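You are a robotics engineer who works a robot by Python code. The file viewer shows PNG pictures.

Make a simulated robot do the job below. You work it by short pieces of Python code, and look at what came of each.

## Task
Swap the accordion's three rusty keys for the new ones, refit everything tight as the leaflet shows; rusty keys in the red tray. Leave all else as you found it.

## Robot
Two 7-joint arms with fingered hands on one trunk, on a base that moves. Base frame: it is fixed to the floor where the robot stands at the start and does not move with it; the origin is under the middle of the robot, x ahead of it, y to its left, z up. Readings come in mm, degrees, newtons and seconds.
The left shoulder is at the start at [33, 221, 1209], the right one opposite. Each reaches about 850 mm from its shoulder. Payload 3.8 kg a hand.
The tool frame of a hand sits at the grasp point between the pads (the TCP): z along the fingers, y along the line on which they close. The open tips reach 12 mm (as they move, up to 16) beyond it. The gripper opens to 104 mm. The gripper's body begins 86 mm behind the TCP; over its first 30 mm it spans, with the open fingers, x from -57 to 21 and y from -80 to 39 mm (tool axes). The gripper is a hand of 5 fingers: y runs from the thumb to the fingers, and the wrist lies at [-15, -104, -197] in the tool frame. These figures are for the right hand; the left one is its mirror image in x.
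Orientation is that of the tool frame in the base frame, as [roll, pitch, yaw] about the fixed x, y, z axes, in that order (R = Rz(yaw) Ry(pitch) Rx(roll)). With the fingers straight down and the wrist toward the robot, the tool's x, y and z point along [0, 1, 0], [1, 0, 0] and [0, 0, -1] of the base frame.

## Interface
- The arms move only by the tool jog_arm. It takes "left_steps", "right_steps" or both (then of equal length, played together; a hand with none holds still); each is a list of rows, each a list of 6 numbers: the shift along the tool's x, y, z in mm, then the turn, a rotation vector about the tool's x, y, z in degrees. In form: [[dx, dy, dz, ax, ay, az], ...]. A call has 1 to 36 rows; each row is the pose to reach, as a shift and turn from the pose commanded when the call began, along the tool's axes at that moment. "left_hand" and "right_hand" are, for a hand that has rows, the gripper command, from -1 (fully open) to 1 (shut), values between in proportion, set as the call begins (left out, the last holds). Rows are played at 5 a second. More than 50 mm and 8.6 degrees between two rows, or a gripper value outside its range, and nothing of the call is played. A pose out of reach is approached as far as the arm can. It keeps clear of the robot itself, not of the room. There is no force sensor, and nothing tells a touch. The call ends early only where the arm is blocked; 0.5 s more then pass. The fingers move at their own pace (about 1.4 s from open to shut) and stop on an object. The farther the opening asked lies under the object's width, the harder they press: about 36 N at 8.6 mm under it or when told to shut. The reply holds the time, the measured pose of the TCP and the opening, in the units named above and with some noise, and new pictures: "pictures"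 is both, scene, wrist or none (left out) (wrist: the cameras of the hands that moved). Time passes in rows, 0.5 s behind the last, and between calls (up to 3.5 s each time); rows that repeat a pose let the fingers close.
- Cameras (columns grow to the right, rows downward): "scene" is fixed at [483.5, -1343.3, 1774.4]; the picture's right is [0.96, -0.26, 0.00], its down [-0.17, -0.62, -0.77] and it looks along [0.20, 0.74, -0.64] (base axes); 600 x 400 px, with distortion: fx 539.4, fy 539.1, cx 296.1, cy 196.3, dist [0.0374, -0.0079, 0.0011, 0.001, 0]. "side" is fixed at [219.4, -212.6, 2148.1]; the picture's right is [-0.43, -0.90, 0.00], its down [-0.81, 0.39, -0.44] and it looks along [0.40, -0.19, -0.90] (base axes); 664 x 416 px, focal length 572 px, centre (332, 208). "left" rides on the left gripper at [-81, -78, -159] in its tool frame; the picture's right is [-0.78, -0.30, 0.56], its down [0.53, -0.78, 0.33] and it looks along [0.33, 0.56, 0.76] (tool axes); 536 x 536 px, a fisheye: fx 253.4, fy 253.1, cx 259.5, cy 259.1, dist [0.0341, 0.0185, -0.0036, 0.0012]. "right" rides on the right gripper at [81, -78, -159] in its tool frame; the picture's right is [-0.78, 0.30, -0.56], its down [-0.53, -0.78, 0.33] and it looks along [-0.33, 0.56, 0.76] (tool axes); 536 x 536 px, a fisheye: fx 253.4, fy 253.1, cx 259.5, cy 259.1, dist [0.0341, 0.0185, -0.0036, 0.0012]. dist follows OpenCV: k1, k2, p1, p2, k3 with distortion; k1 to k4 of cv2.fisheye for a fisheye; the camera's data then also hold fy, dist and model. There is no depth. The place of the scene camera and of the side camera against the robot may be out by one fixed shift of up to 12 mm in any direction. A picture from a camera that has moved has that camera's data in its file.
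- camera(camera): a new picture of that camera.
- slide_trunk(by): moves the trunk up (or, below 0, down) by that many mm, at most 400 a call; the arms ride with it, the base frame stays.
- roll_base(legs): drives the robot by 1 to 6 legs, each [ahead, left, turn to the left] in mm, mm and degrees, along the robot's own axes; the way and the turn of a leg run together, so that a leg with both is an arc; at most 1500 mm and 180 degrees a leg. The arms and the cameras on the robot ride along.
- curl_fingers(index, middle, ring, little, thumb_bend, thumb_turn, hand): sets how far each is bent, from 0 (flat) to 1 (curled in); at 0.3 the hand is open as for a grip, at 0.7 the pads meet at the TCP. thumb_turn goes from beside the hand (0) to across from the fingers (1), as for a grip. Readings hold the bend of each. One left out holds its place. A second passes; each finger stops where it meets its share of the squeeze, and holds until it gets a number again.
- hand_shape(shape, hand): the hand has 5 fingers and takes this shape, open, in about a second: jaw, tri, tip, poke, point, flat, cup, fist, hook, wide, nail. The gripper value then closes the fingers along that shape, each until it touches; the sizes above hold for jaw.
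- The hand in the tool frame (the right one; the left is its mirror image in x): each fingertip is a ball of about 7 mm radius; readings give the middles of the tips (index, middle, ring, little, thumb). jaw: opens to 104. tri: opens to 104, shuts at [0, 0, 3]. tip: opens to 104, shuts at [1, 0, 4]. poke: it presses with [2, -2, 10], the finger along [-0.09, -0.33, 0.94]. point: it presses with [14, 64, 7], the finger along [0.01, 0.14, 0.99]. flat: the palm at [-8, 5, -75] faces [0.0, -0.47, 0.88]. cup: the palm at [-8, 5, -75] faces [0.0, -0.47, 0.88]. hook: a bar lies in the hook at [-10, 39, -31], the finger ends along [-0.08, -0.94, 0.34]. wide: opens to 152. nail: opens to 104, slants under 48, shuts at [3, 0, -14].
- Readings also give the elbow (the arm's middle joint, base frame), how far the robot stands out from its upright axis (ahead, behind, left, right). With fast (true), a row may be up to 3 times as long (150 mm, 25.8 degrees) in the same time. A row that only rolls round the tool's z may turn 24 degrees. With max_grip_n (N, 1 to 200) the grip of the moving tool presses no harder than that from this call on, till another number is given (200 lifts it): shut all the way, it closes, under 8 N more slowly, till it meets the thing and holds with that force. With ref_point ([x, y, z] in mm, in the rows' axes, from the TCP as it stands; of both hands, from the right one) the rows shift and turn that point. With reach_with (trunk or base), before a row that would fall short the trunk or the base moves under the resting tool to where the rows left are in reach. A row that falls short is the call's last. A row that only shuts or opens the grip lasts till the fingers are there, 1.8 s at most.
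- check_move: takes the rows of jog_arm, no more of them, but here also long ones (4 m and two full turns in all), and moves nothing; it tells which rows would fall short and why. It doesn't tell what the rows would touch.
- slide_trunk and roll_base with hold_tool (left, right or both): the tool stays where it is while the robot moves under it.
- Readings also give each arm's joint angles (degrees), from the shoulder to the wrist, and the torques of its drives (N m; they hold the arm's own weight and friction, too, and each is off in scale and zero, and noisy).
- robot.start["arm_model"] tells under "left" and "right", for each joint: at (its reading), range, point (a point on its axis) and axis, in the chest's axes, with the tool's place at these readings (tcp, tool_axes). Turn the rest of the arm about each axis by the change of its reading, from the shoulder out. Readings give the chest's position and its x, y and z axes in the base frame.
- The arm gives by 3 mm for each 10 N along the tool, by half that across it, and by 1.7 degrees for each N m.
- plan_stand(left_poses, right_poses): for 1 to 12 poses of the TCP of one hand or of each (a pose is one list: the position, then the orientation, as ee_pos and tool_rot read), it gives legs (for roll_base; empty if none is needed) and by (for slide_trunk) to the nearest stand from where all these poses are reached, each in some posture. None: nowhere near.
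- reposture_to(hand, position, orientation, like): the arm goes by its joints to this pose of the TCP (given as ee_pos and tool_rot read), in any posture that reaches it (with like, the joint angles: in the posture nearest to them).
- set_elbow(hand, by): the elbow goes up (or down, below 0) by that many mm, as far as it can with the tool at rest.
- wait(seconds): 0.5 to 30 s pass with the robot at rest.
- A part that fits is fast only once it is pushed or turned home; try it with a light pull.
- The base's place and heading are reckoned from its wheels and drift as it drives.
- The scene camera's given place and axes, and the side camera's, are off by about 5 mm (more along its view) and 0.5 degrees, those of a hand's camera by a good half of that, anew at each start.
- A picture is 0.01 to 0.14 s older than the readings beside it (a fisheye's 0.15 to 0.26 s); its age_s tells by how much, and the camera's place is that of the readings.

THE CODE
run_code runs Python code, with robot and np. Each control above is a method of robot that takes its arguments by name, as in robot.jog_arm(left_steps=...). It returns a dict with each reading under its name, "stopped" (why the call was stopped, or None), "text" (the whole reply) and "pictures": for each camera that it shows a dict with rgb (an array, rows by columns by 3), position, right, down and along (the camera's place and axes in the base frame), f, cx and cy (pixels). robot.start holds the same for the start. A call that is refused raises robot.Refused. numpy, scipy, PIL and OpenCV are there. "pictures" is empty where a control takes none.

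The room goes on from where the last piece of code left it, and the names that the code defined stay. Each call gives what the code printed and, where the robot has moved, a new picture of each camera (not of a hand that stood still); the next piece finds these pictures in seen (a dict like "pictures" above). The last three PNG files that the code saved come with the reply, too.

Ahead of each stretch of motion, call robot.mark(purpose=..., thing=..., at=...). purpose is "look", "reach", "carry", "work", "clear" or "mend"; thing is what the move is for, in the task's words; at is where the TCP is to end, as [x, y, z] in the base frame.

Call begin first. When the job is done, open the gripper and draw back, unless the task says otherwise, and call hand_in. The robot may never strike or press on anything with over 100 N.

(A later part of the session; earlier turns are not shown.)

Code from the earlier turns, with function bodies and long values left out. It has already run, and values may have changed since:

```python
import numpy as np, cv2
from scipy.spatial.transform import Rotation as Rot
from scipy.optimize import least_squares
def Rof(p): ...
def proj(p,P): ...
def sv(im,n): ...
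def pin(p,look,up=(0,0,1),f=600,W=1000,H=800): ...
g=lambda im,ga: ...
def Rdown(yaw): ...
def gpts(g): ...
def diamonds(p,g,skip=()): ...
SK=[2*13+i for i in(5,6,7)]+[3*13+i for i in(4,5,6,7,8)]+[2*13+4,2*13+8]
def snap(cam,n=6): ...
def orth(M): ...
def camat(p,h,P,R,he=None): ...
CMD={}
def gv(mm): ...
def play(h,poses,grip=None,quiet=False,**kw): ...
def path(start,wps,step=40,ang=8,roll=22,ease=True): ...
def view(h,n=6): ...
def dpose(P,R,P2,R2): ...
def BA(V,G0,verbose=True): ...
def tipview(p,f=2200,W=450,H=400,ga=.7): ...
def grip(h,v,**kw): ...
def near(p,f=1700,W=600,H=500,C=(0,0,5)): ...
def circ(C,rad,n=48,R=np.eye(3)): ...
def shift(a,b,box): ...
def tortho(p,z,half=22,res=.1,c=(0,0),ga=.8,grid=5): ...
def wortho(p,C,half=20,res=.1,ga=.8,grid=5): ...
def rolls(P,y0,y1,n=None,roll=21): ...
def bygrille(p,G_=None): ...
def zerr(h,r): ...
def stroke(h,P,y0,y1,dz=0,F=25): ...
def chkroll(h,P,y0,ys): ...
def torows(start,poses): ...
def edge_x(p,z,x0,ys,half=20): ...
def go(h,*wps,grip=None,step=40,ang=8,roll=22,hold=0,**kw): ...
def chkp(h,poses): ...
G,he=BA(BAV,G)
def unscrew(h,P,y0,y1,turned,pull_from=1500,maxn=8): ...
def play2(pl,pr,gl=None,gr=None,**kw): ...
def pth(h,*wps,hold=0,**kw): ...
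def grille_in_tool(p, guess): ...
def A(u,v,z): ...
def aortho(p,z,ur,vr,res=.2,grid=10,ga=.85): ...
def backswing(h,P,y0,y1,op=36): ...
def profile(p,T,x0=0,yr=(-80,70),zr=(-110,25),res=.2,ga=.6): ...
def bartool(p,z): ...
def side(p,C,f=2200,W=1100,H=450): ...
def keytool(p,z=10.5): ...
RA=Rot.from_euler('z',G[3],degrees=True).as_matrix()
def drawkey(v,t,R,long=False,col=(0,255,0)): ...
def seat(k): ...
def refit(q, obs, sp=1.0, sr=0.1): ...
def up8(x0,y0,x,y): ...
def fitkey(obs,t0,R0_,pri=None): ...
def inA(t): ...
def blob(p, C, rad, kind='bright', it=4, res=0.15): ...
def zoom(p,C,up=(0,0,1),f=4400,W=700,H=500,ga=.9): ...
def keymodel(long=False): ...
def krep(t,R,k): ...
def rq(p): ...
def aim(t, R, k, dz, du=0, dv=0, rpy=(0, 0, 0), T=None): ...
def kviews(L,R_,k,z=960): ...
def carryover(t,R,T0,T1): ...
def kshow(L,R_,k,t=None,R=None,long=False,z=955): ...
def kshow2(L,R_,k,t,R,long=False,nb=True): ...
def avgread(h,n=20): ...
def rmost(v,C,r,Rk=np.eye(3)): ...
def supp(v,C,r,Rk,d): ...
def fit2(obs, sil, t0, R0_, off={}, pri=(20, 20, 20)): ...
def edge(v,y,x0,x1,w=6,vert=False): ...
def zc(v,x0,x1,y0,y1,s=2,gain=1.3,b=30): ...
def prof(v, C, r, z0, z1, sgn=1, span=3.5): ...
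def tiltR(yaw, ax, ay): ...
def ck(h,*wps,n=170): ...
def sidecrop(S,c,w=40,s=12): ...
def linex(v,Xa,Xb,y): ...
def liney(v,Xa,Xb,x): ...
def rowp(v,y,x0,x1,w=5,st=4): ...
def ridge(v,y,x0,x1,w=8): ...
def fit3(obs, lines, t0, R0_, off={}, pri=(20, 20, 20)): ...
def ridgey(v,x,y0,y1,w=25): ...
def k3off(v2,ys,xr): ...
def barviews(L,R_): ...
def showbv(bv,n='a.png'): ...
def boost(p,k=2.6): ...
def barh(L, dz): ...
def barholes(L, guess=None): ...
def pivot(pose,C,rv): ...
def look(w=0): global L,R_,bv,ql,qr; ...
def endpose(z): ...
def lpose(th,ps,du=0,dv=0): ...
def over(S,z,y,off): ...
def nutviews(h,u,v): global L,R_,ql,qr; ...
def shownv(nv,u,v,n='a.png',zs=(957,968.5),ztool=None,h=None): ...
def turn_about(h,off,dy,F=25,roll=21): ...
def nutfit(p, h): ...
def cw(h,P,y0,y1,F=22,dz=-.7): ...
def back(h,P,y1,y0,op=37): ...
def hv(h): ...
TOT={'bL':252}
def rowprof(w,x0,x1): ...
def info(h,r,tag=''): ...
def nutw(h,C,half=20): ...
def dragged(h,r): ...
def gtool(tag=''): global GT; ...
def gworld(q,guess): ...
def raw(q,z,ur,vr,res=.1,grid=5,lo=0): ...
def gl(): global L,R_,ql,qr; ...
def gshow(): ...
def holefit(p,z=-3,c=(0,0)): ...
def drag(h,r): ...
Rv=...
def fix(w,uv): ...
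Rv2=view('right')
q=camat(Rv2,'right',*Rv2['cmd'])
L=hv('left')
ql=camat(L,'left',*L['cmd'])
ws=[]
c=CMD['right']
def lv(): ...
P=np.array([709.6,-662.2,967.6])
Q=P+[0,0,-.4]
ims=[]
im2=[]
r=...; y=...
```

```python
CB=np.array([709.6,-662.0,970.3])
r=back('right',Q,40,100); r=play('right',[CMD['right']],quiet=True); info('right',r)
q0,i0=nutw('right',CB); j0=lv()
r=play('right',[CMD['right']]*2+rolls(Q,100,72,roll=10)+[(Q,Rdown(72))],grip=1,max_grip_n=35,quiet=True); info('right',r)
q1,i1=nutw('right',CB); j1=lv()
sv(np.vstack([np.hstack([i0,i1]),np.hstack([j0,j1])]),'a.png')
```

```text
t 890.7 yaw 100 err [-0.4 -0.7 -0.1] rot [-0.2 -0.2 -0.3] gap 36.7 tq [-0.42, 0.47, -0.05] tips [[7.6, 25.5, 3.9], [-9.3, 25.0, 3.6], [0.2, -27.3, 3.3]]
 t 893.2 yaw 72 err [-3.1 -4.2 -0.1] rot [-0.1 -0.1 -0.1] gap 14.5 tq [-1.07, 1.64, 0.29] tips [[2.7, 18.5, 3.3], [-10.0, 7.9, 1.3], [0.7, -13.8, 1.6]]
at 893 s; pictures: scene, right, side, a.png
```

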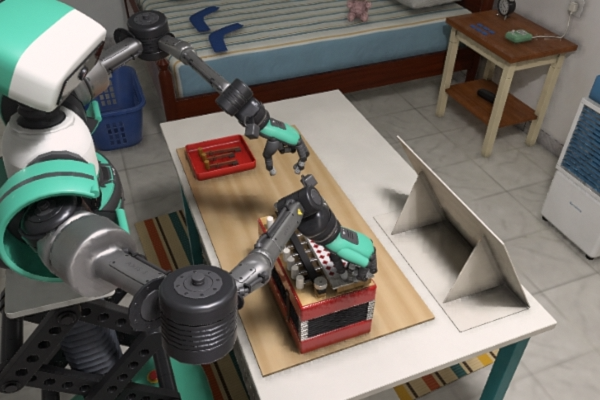

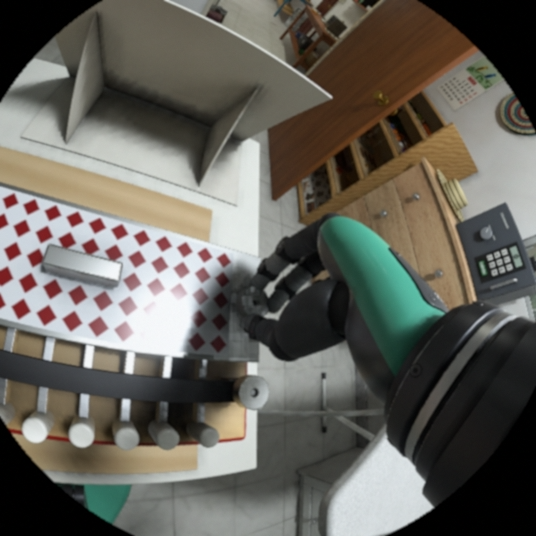

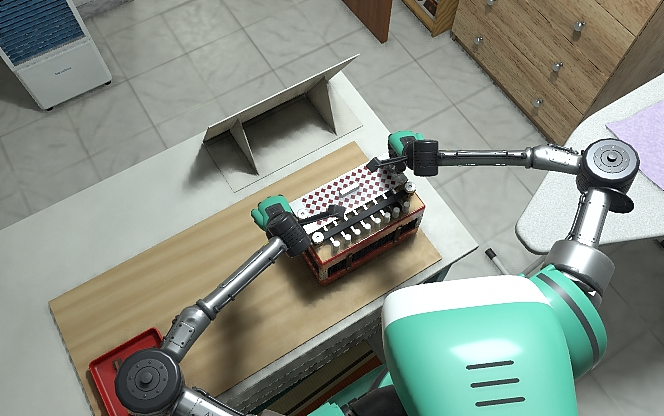

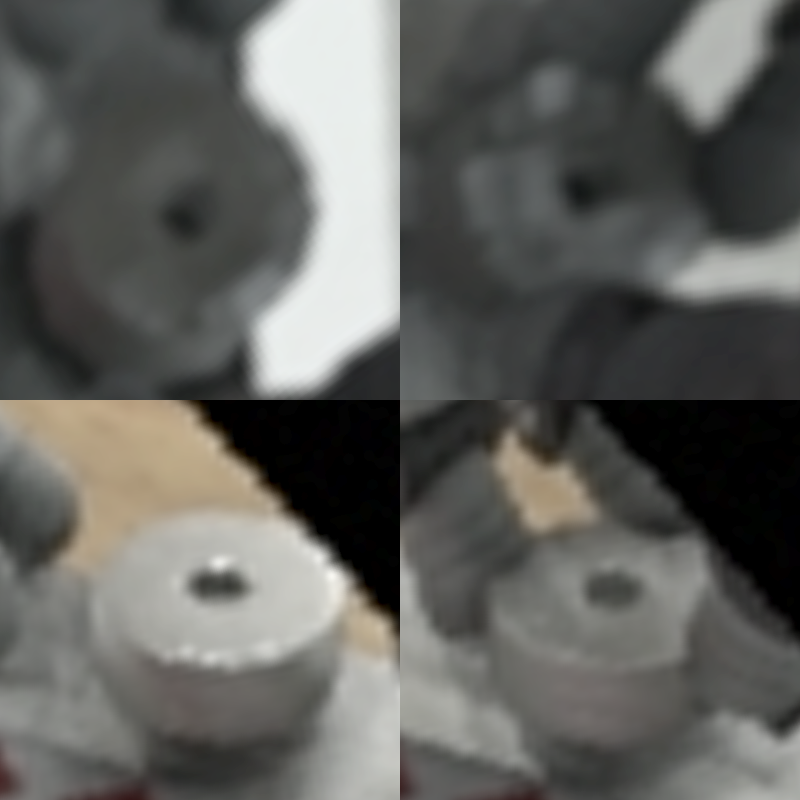

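```python
END=(np.array([745.,-790,985]),Rdown(150))
robot.mark(purpose='clear',thing='right grille nut',at=END[0].tolist())
c=CMD['right']
r=play('right',[(c[0],Rdown(75)),(c[0]+[0,0,2],Rdown(80)),(c[0]+[0,0,9],Rdown(85))]+path((c[0]+[0,0,9],Rdown(85)),[(c[0]+[2,-3,30],92),((725,-730,1005),120),END])+[END]*2,grip=gv(70))
L=hv('left'); ql=camat(L,'left',*L['cmd']); R_=snap('right',8); R_['cmd']=CMD['right']; R_['h']='right'; qr=camat(R_,'right',*R_['cmd'])
sv(g(pin(qr,A(-34,-30,955),f=900,W=1000,H=800)['rgb'],.8),'a.png')
sv(np.vstack([aortho(ql,957,(-115,55),(-150,150),.3,None),aortho(qr,957,(-115,55),(-150,150),.3,None)]),'b.png')
S=snap('side',8); SC=snap('scene',8)
sv(np.vstack([zc(S,40,480,130,416,2,1.1,0),zc(SC,140,580,114,400,2,1.1,0)]),'c.png')
```

```text
r t=896.3 cmd [ 745. -790.  985.] yaw 150.0 err [ 0.5 -0.8  0.3] [ 0.2  0.3 -0.2] gap 69.6 tips [[8.6, 41.7, 3.8], [-9.3, 41.7, 3.3], [0.1, -43.2, 2.8]]
at 896 s; pictures: scene, right, side, a.png, b.png, c.png
```

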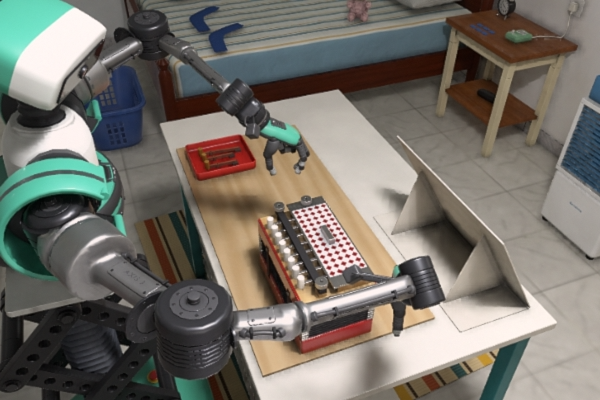

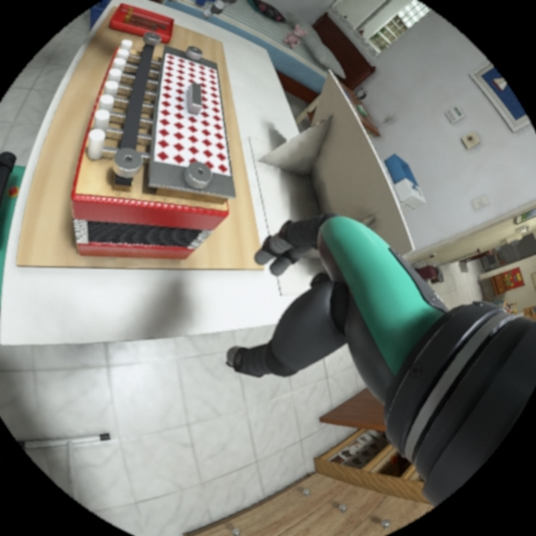

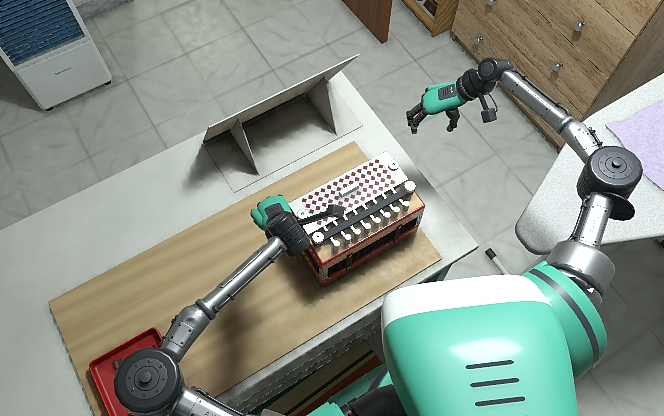

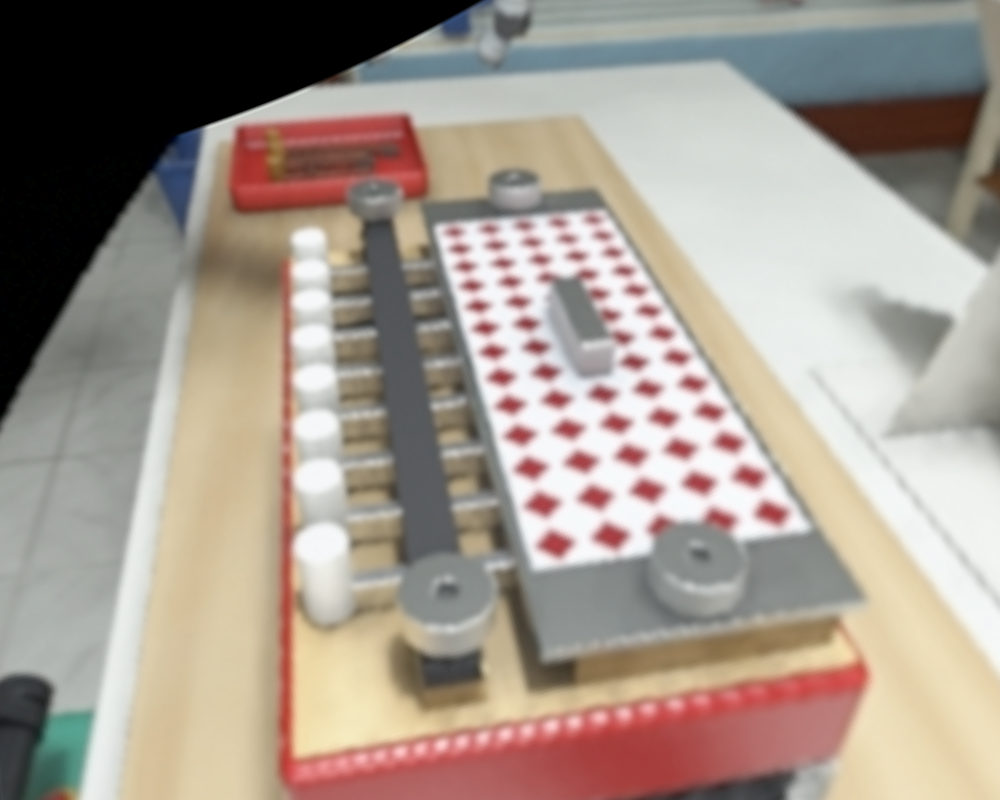

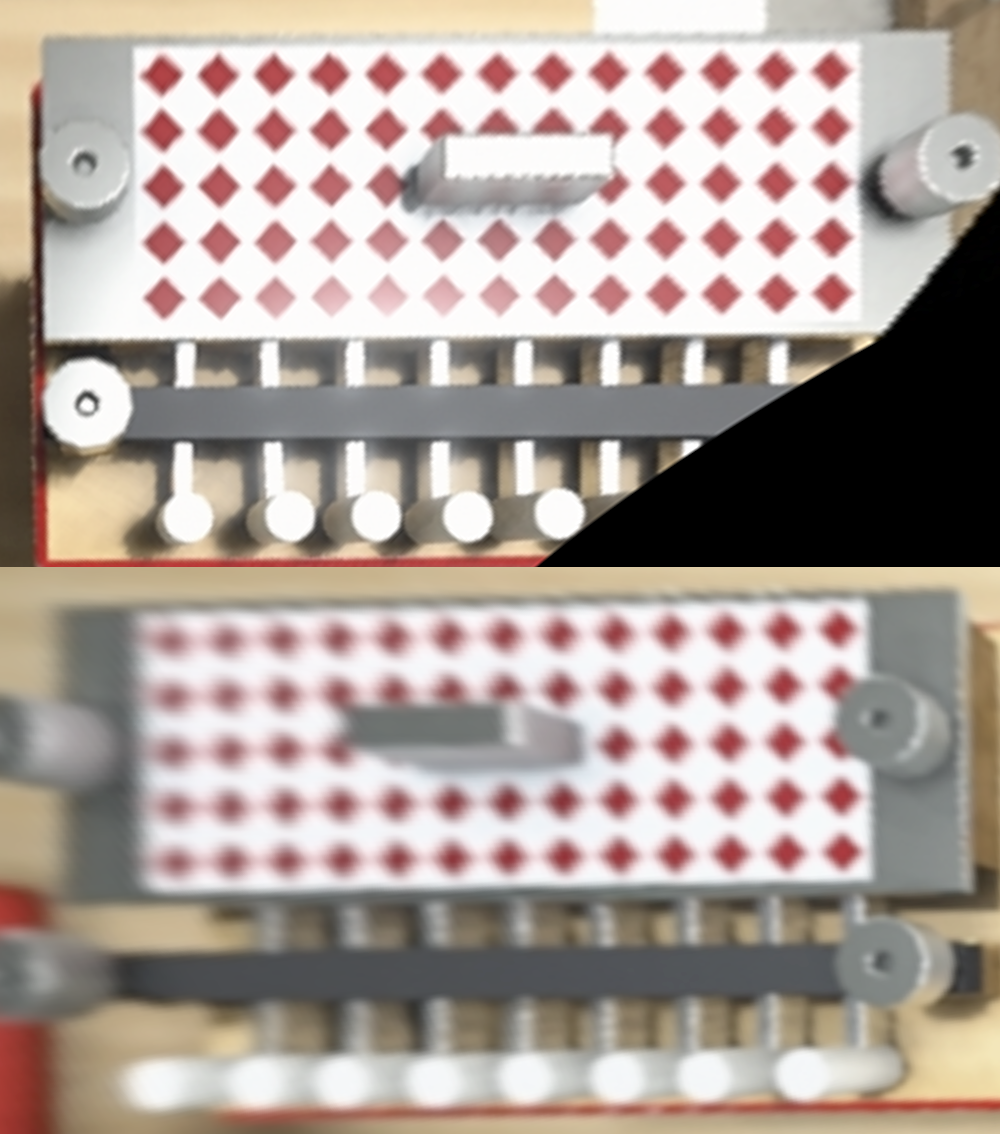

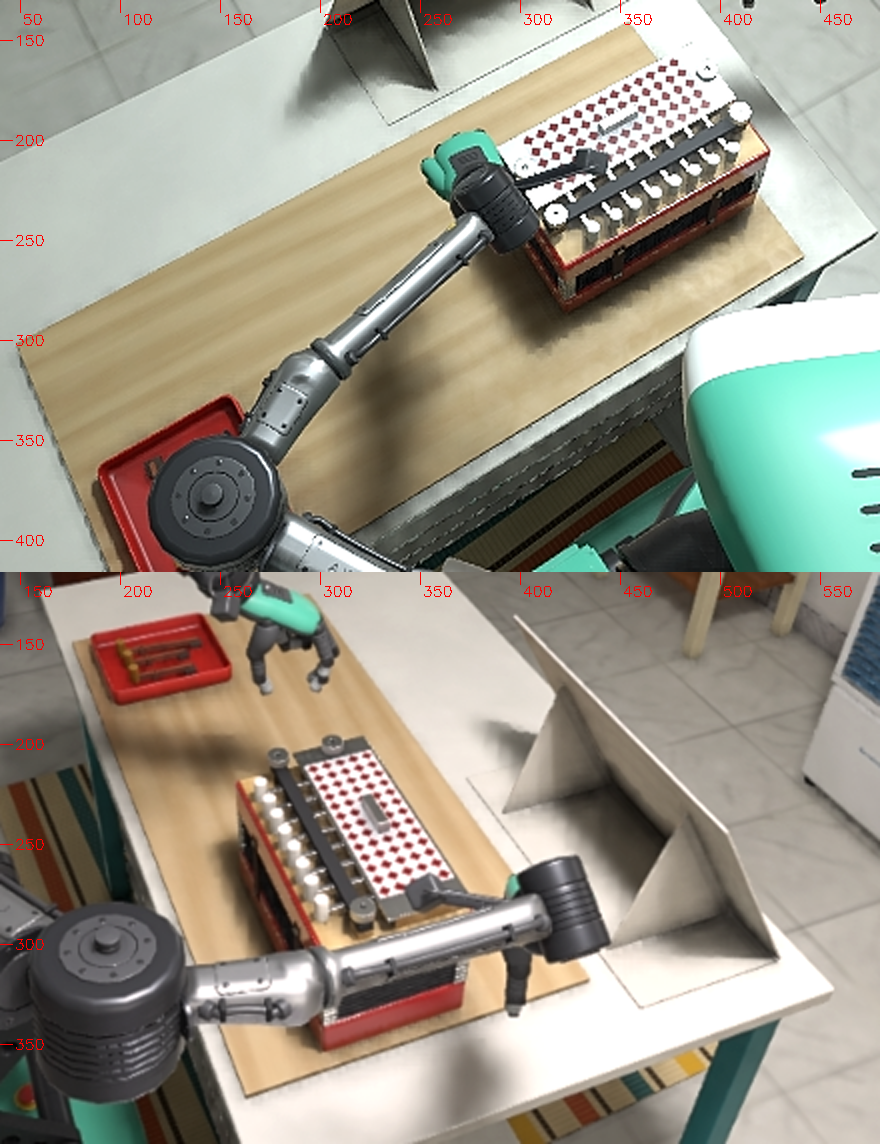

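```python
def camfit(q):
    pts0=gpts([0,0,0,0,G[4],G[5]]); t,R=A(1,0,956.5),RA@Rot.from_euler('z',.6,degrees=True).as_matrix()
    for it in range(3):
        qq=dict(q); qq['position']=R.T@(q['position']-t); qq['right'],qq['down'],qq['along']=Rof(q)@R
        d=diamonds(qq,[0,0,0,0,G[4],G[5]],SK); ks=list(d); uv=np.array([d[k] for k in ks])
        f=lambda x:(proj(q,pts0[ks]@(Rot.from_rotvec(x[3:]).as_matrix()@R).T+t+x[:3])-uv).ravel()
        s=least_squares(f,np.zeros(6),loss='soft_l1',f_scale=.15); t=t+s.x[:3]; R=Rot.from_rotvec(s.x[3:]).as_matrix()@R
    qq=dict(q); qq['position']=R.T@(q['position']-t); qq['right'],qq['down'],qq['along']=Rof(q)@R
    print(len(ks),s.fun.std().round(2),inA(t).round(1),Rot.from_matrix(RA.T@R).as_euler('xyz',degrees=True).round(2)); return qq
a,b=camfit(ql),camfit(qr)
rows=[]
for q in (a,b):
    rows.append(np.hstack([wortho(q,(u,v,13.2),17,.12,grid=17) for u,v in((0,124.9),(-68,124.9),(0,-124.9),(-68,-124.9))]))
sv(np.vstack(rows),'a.png')
s0=robot.start['pictures']
sv(np.vstack([np.hstack([np.asarray(s0['scene']['rgb']),SC['rgb']]),np.hstack([np.asarray(s0['side']['rgb'])[:,30:630],S['rgb'][:,30:630]])]),'b.png')
```

```text
50 0.07 [  0.6  -0.2 955.5] [ 0.23 -0.13  0.52]
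51 0.09 [  1.7  -0.  955.8] [-0.23 -0.18  0.9 ]
at 896 s; pictures: a.png, b.png
```

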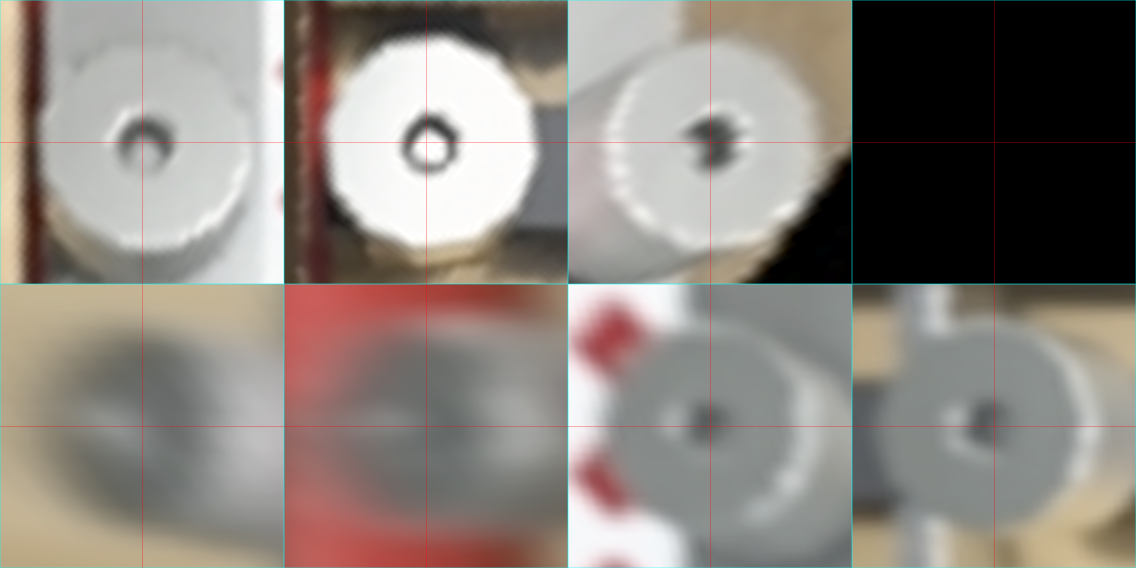

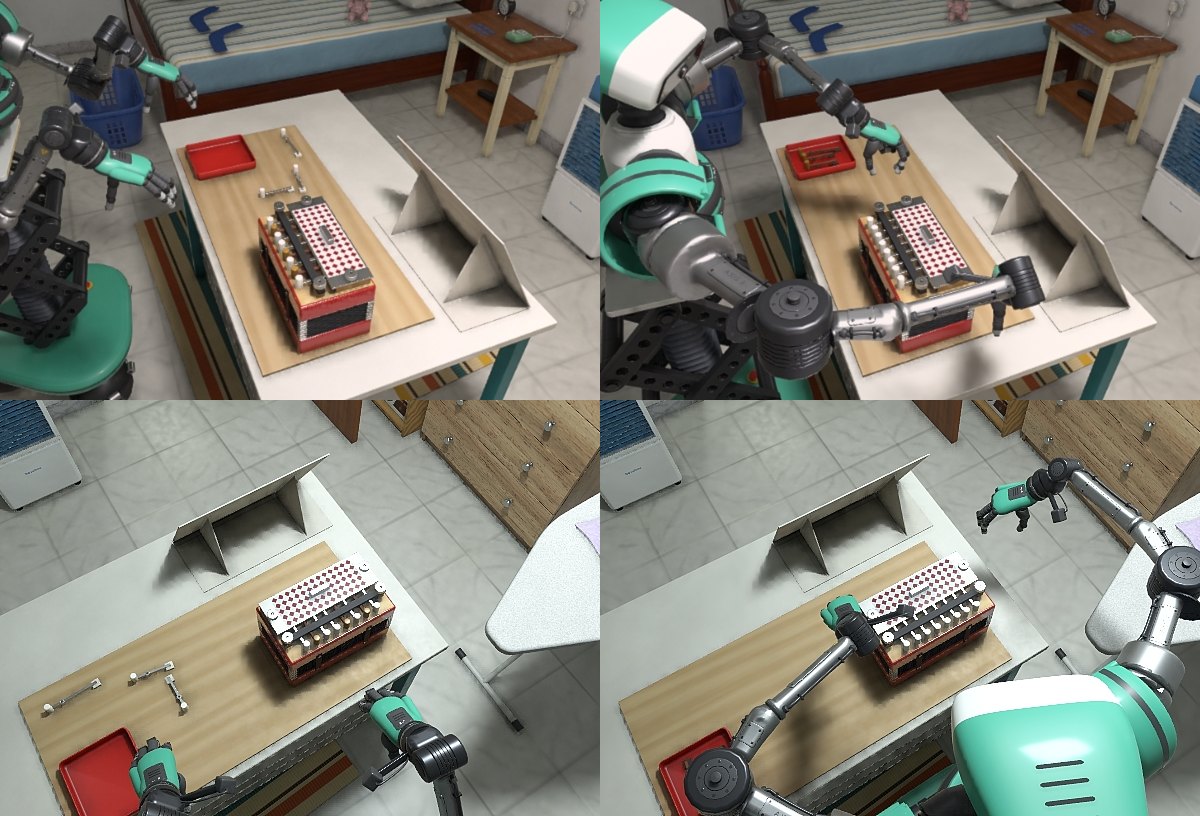

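```python
robot.mark(purpose='clear',thing='accordion',at=[620,-260,1050])
r=go('left',((620,-260,1050),85),grip=-1,step=22)
print(r['left_finger_gap'],r['right_finger_gap'])
```

```text
l t=897.9 cmd [ 620. -260. 1050.] yaw 85.0 err [-0.9  0.   0.3] [-0.2  0.   0.4] gap 99.7 tips [[-9.5, 59.2, 2.7], [7.8, 59.1, 4.2], [-0.2, -59.7, 0.4]]
99.7 69.6
at 898 s; pictures: scene, left, side
```

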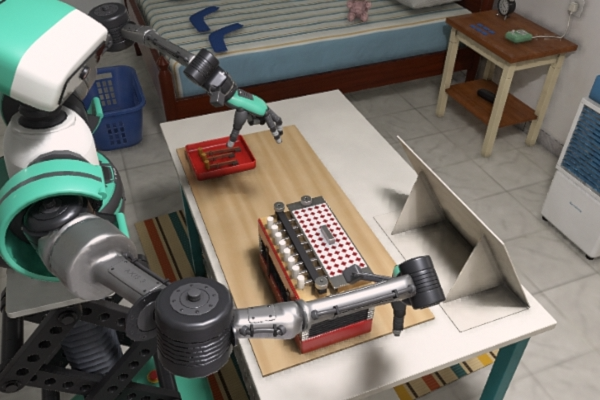

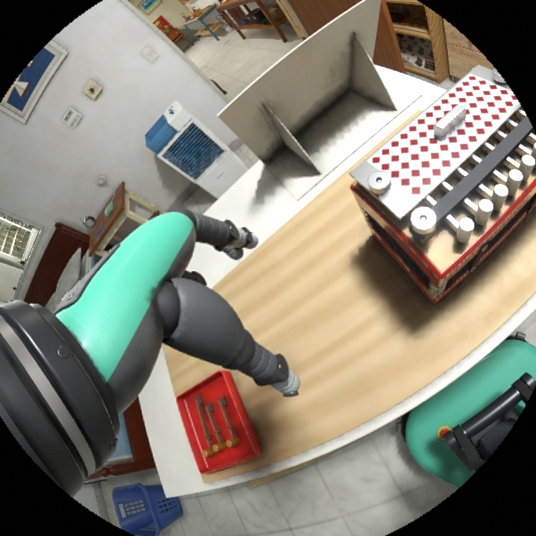

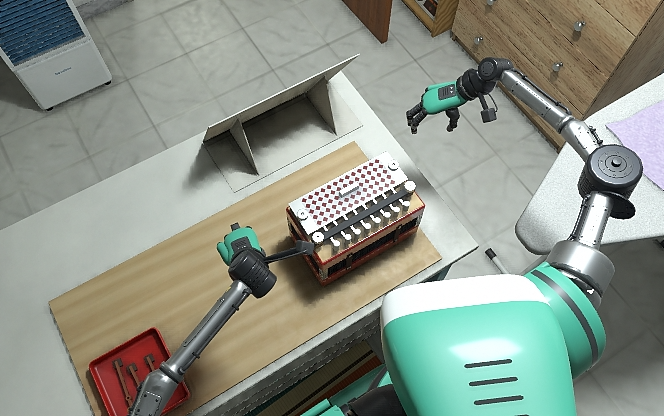

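Request:
hand_in()

```text
Handed in.
```

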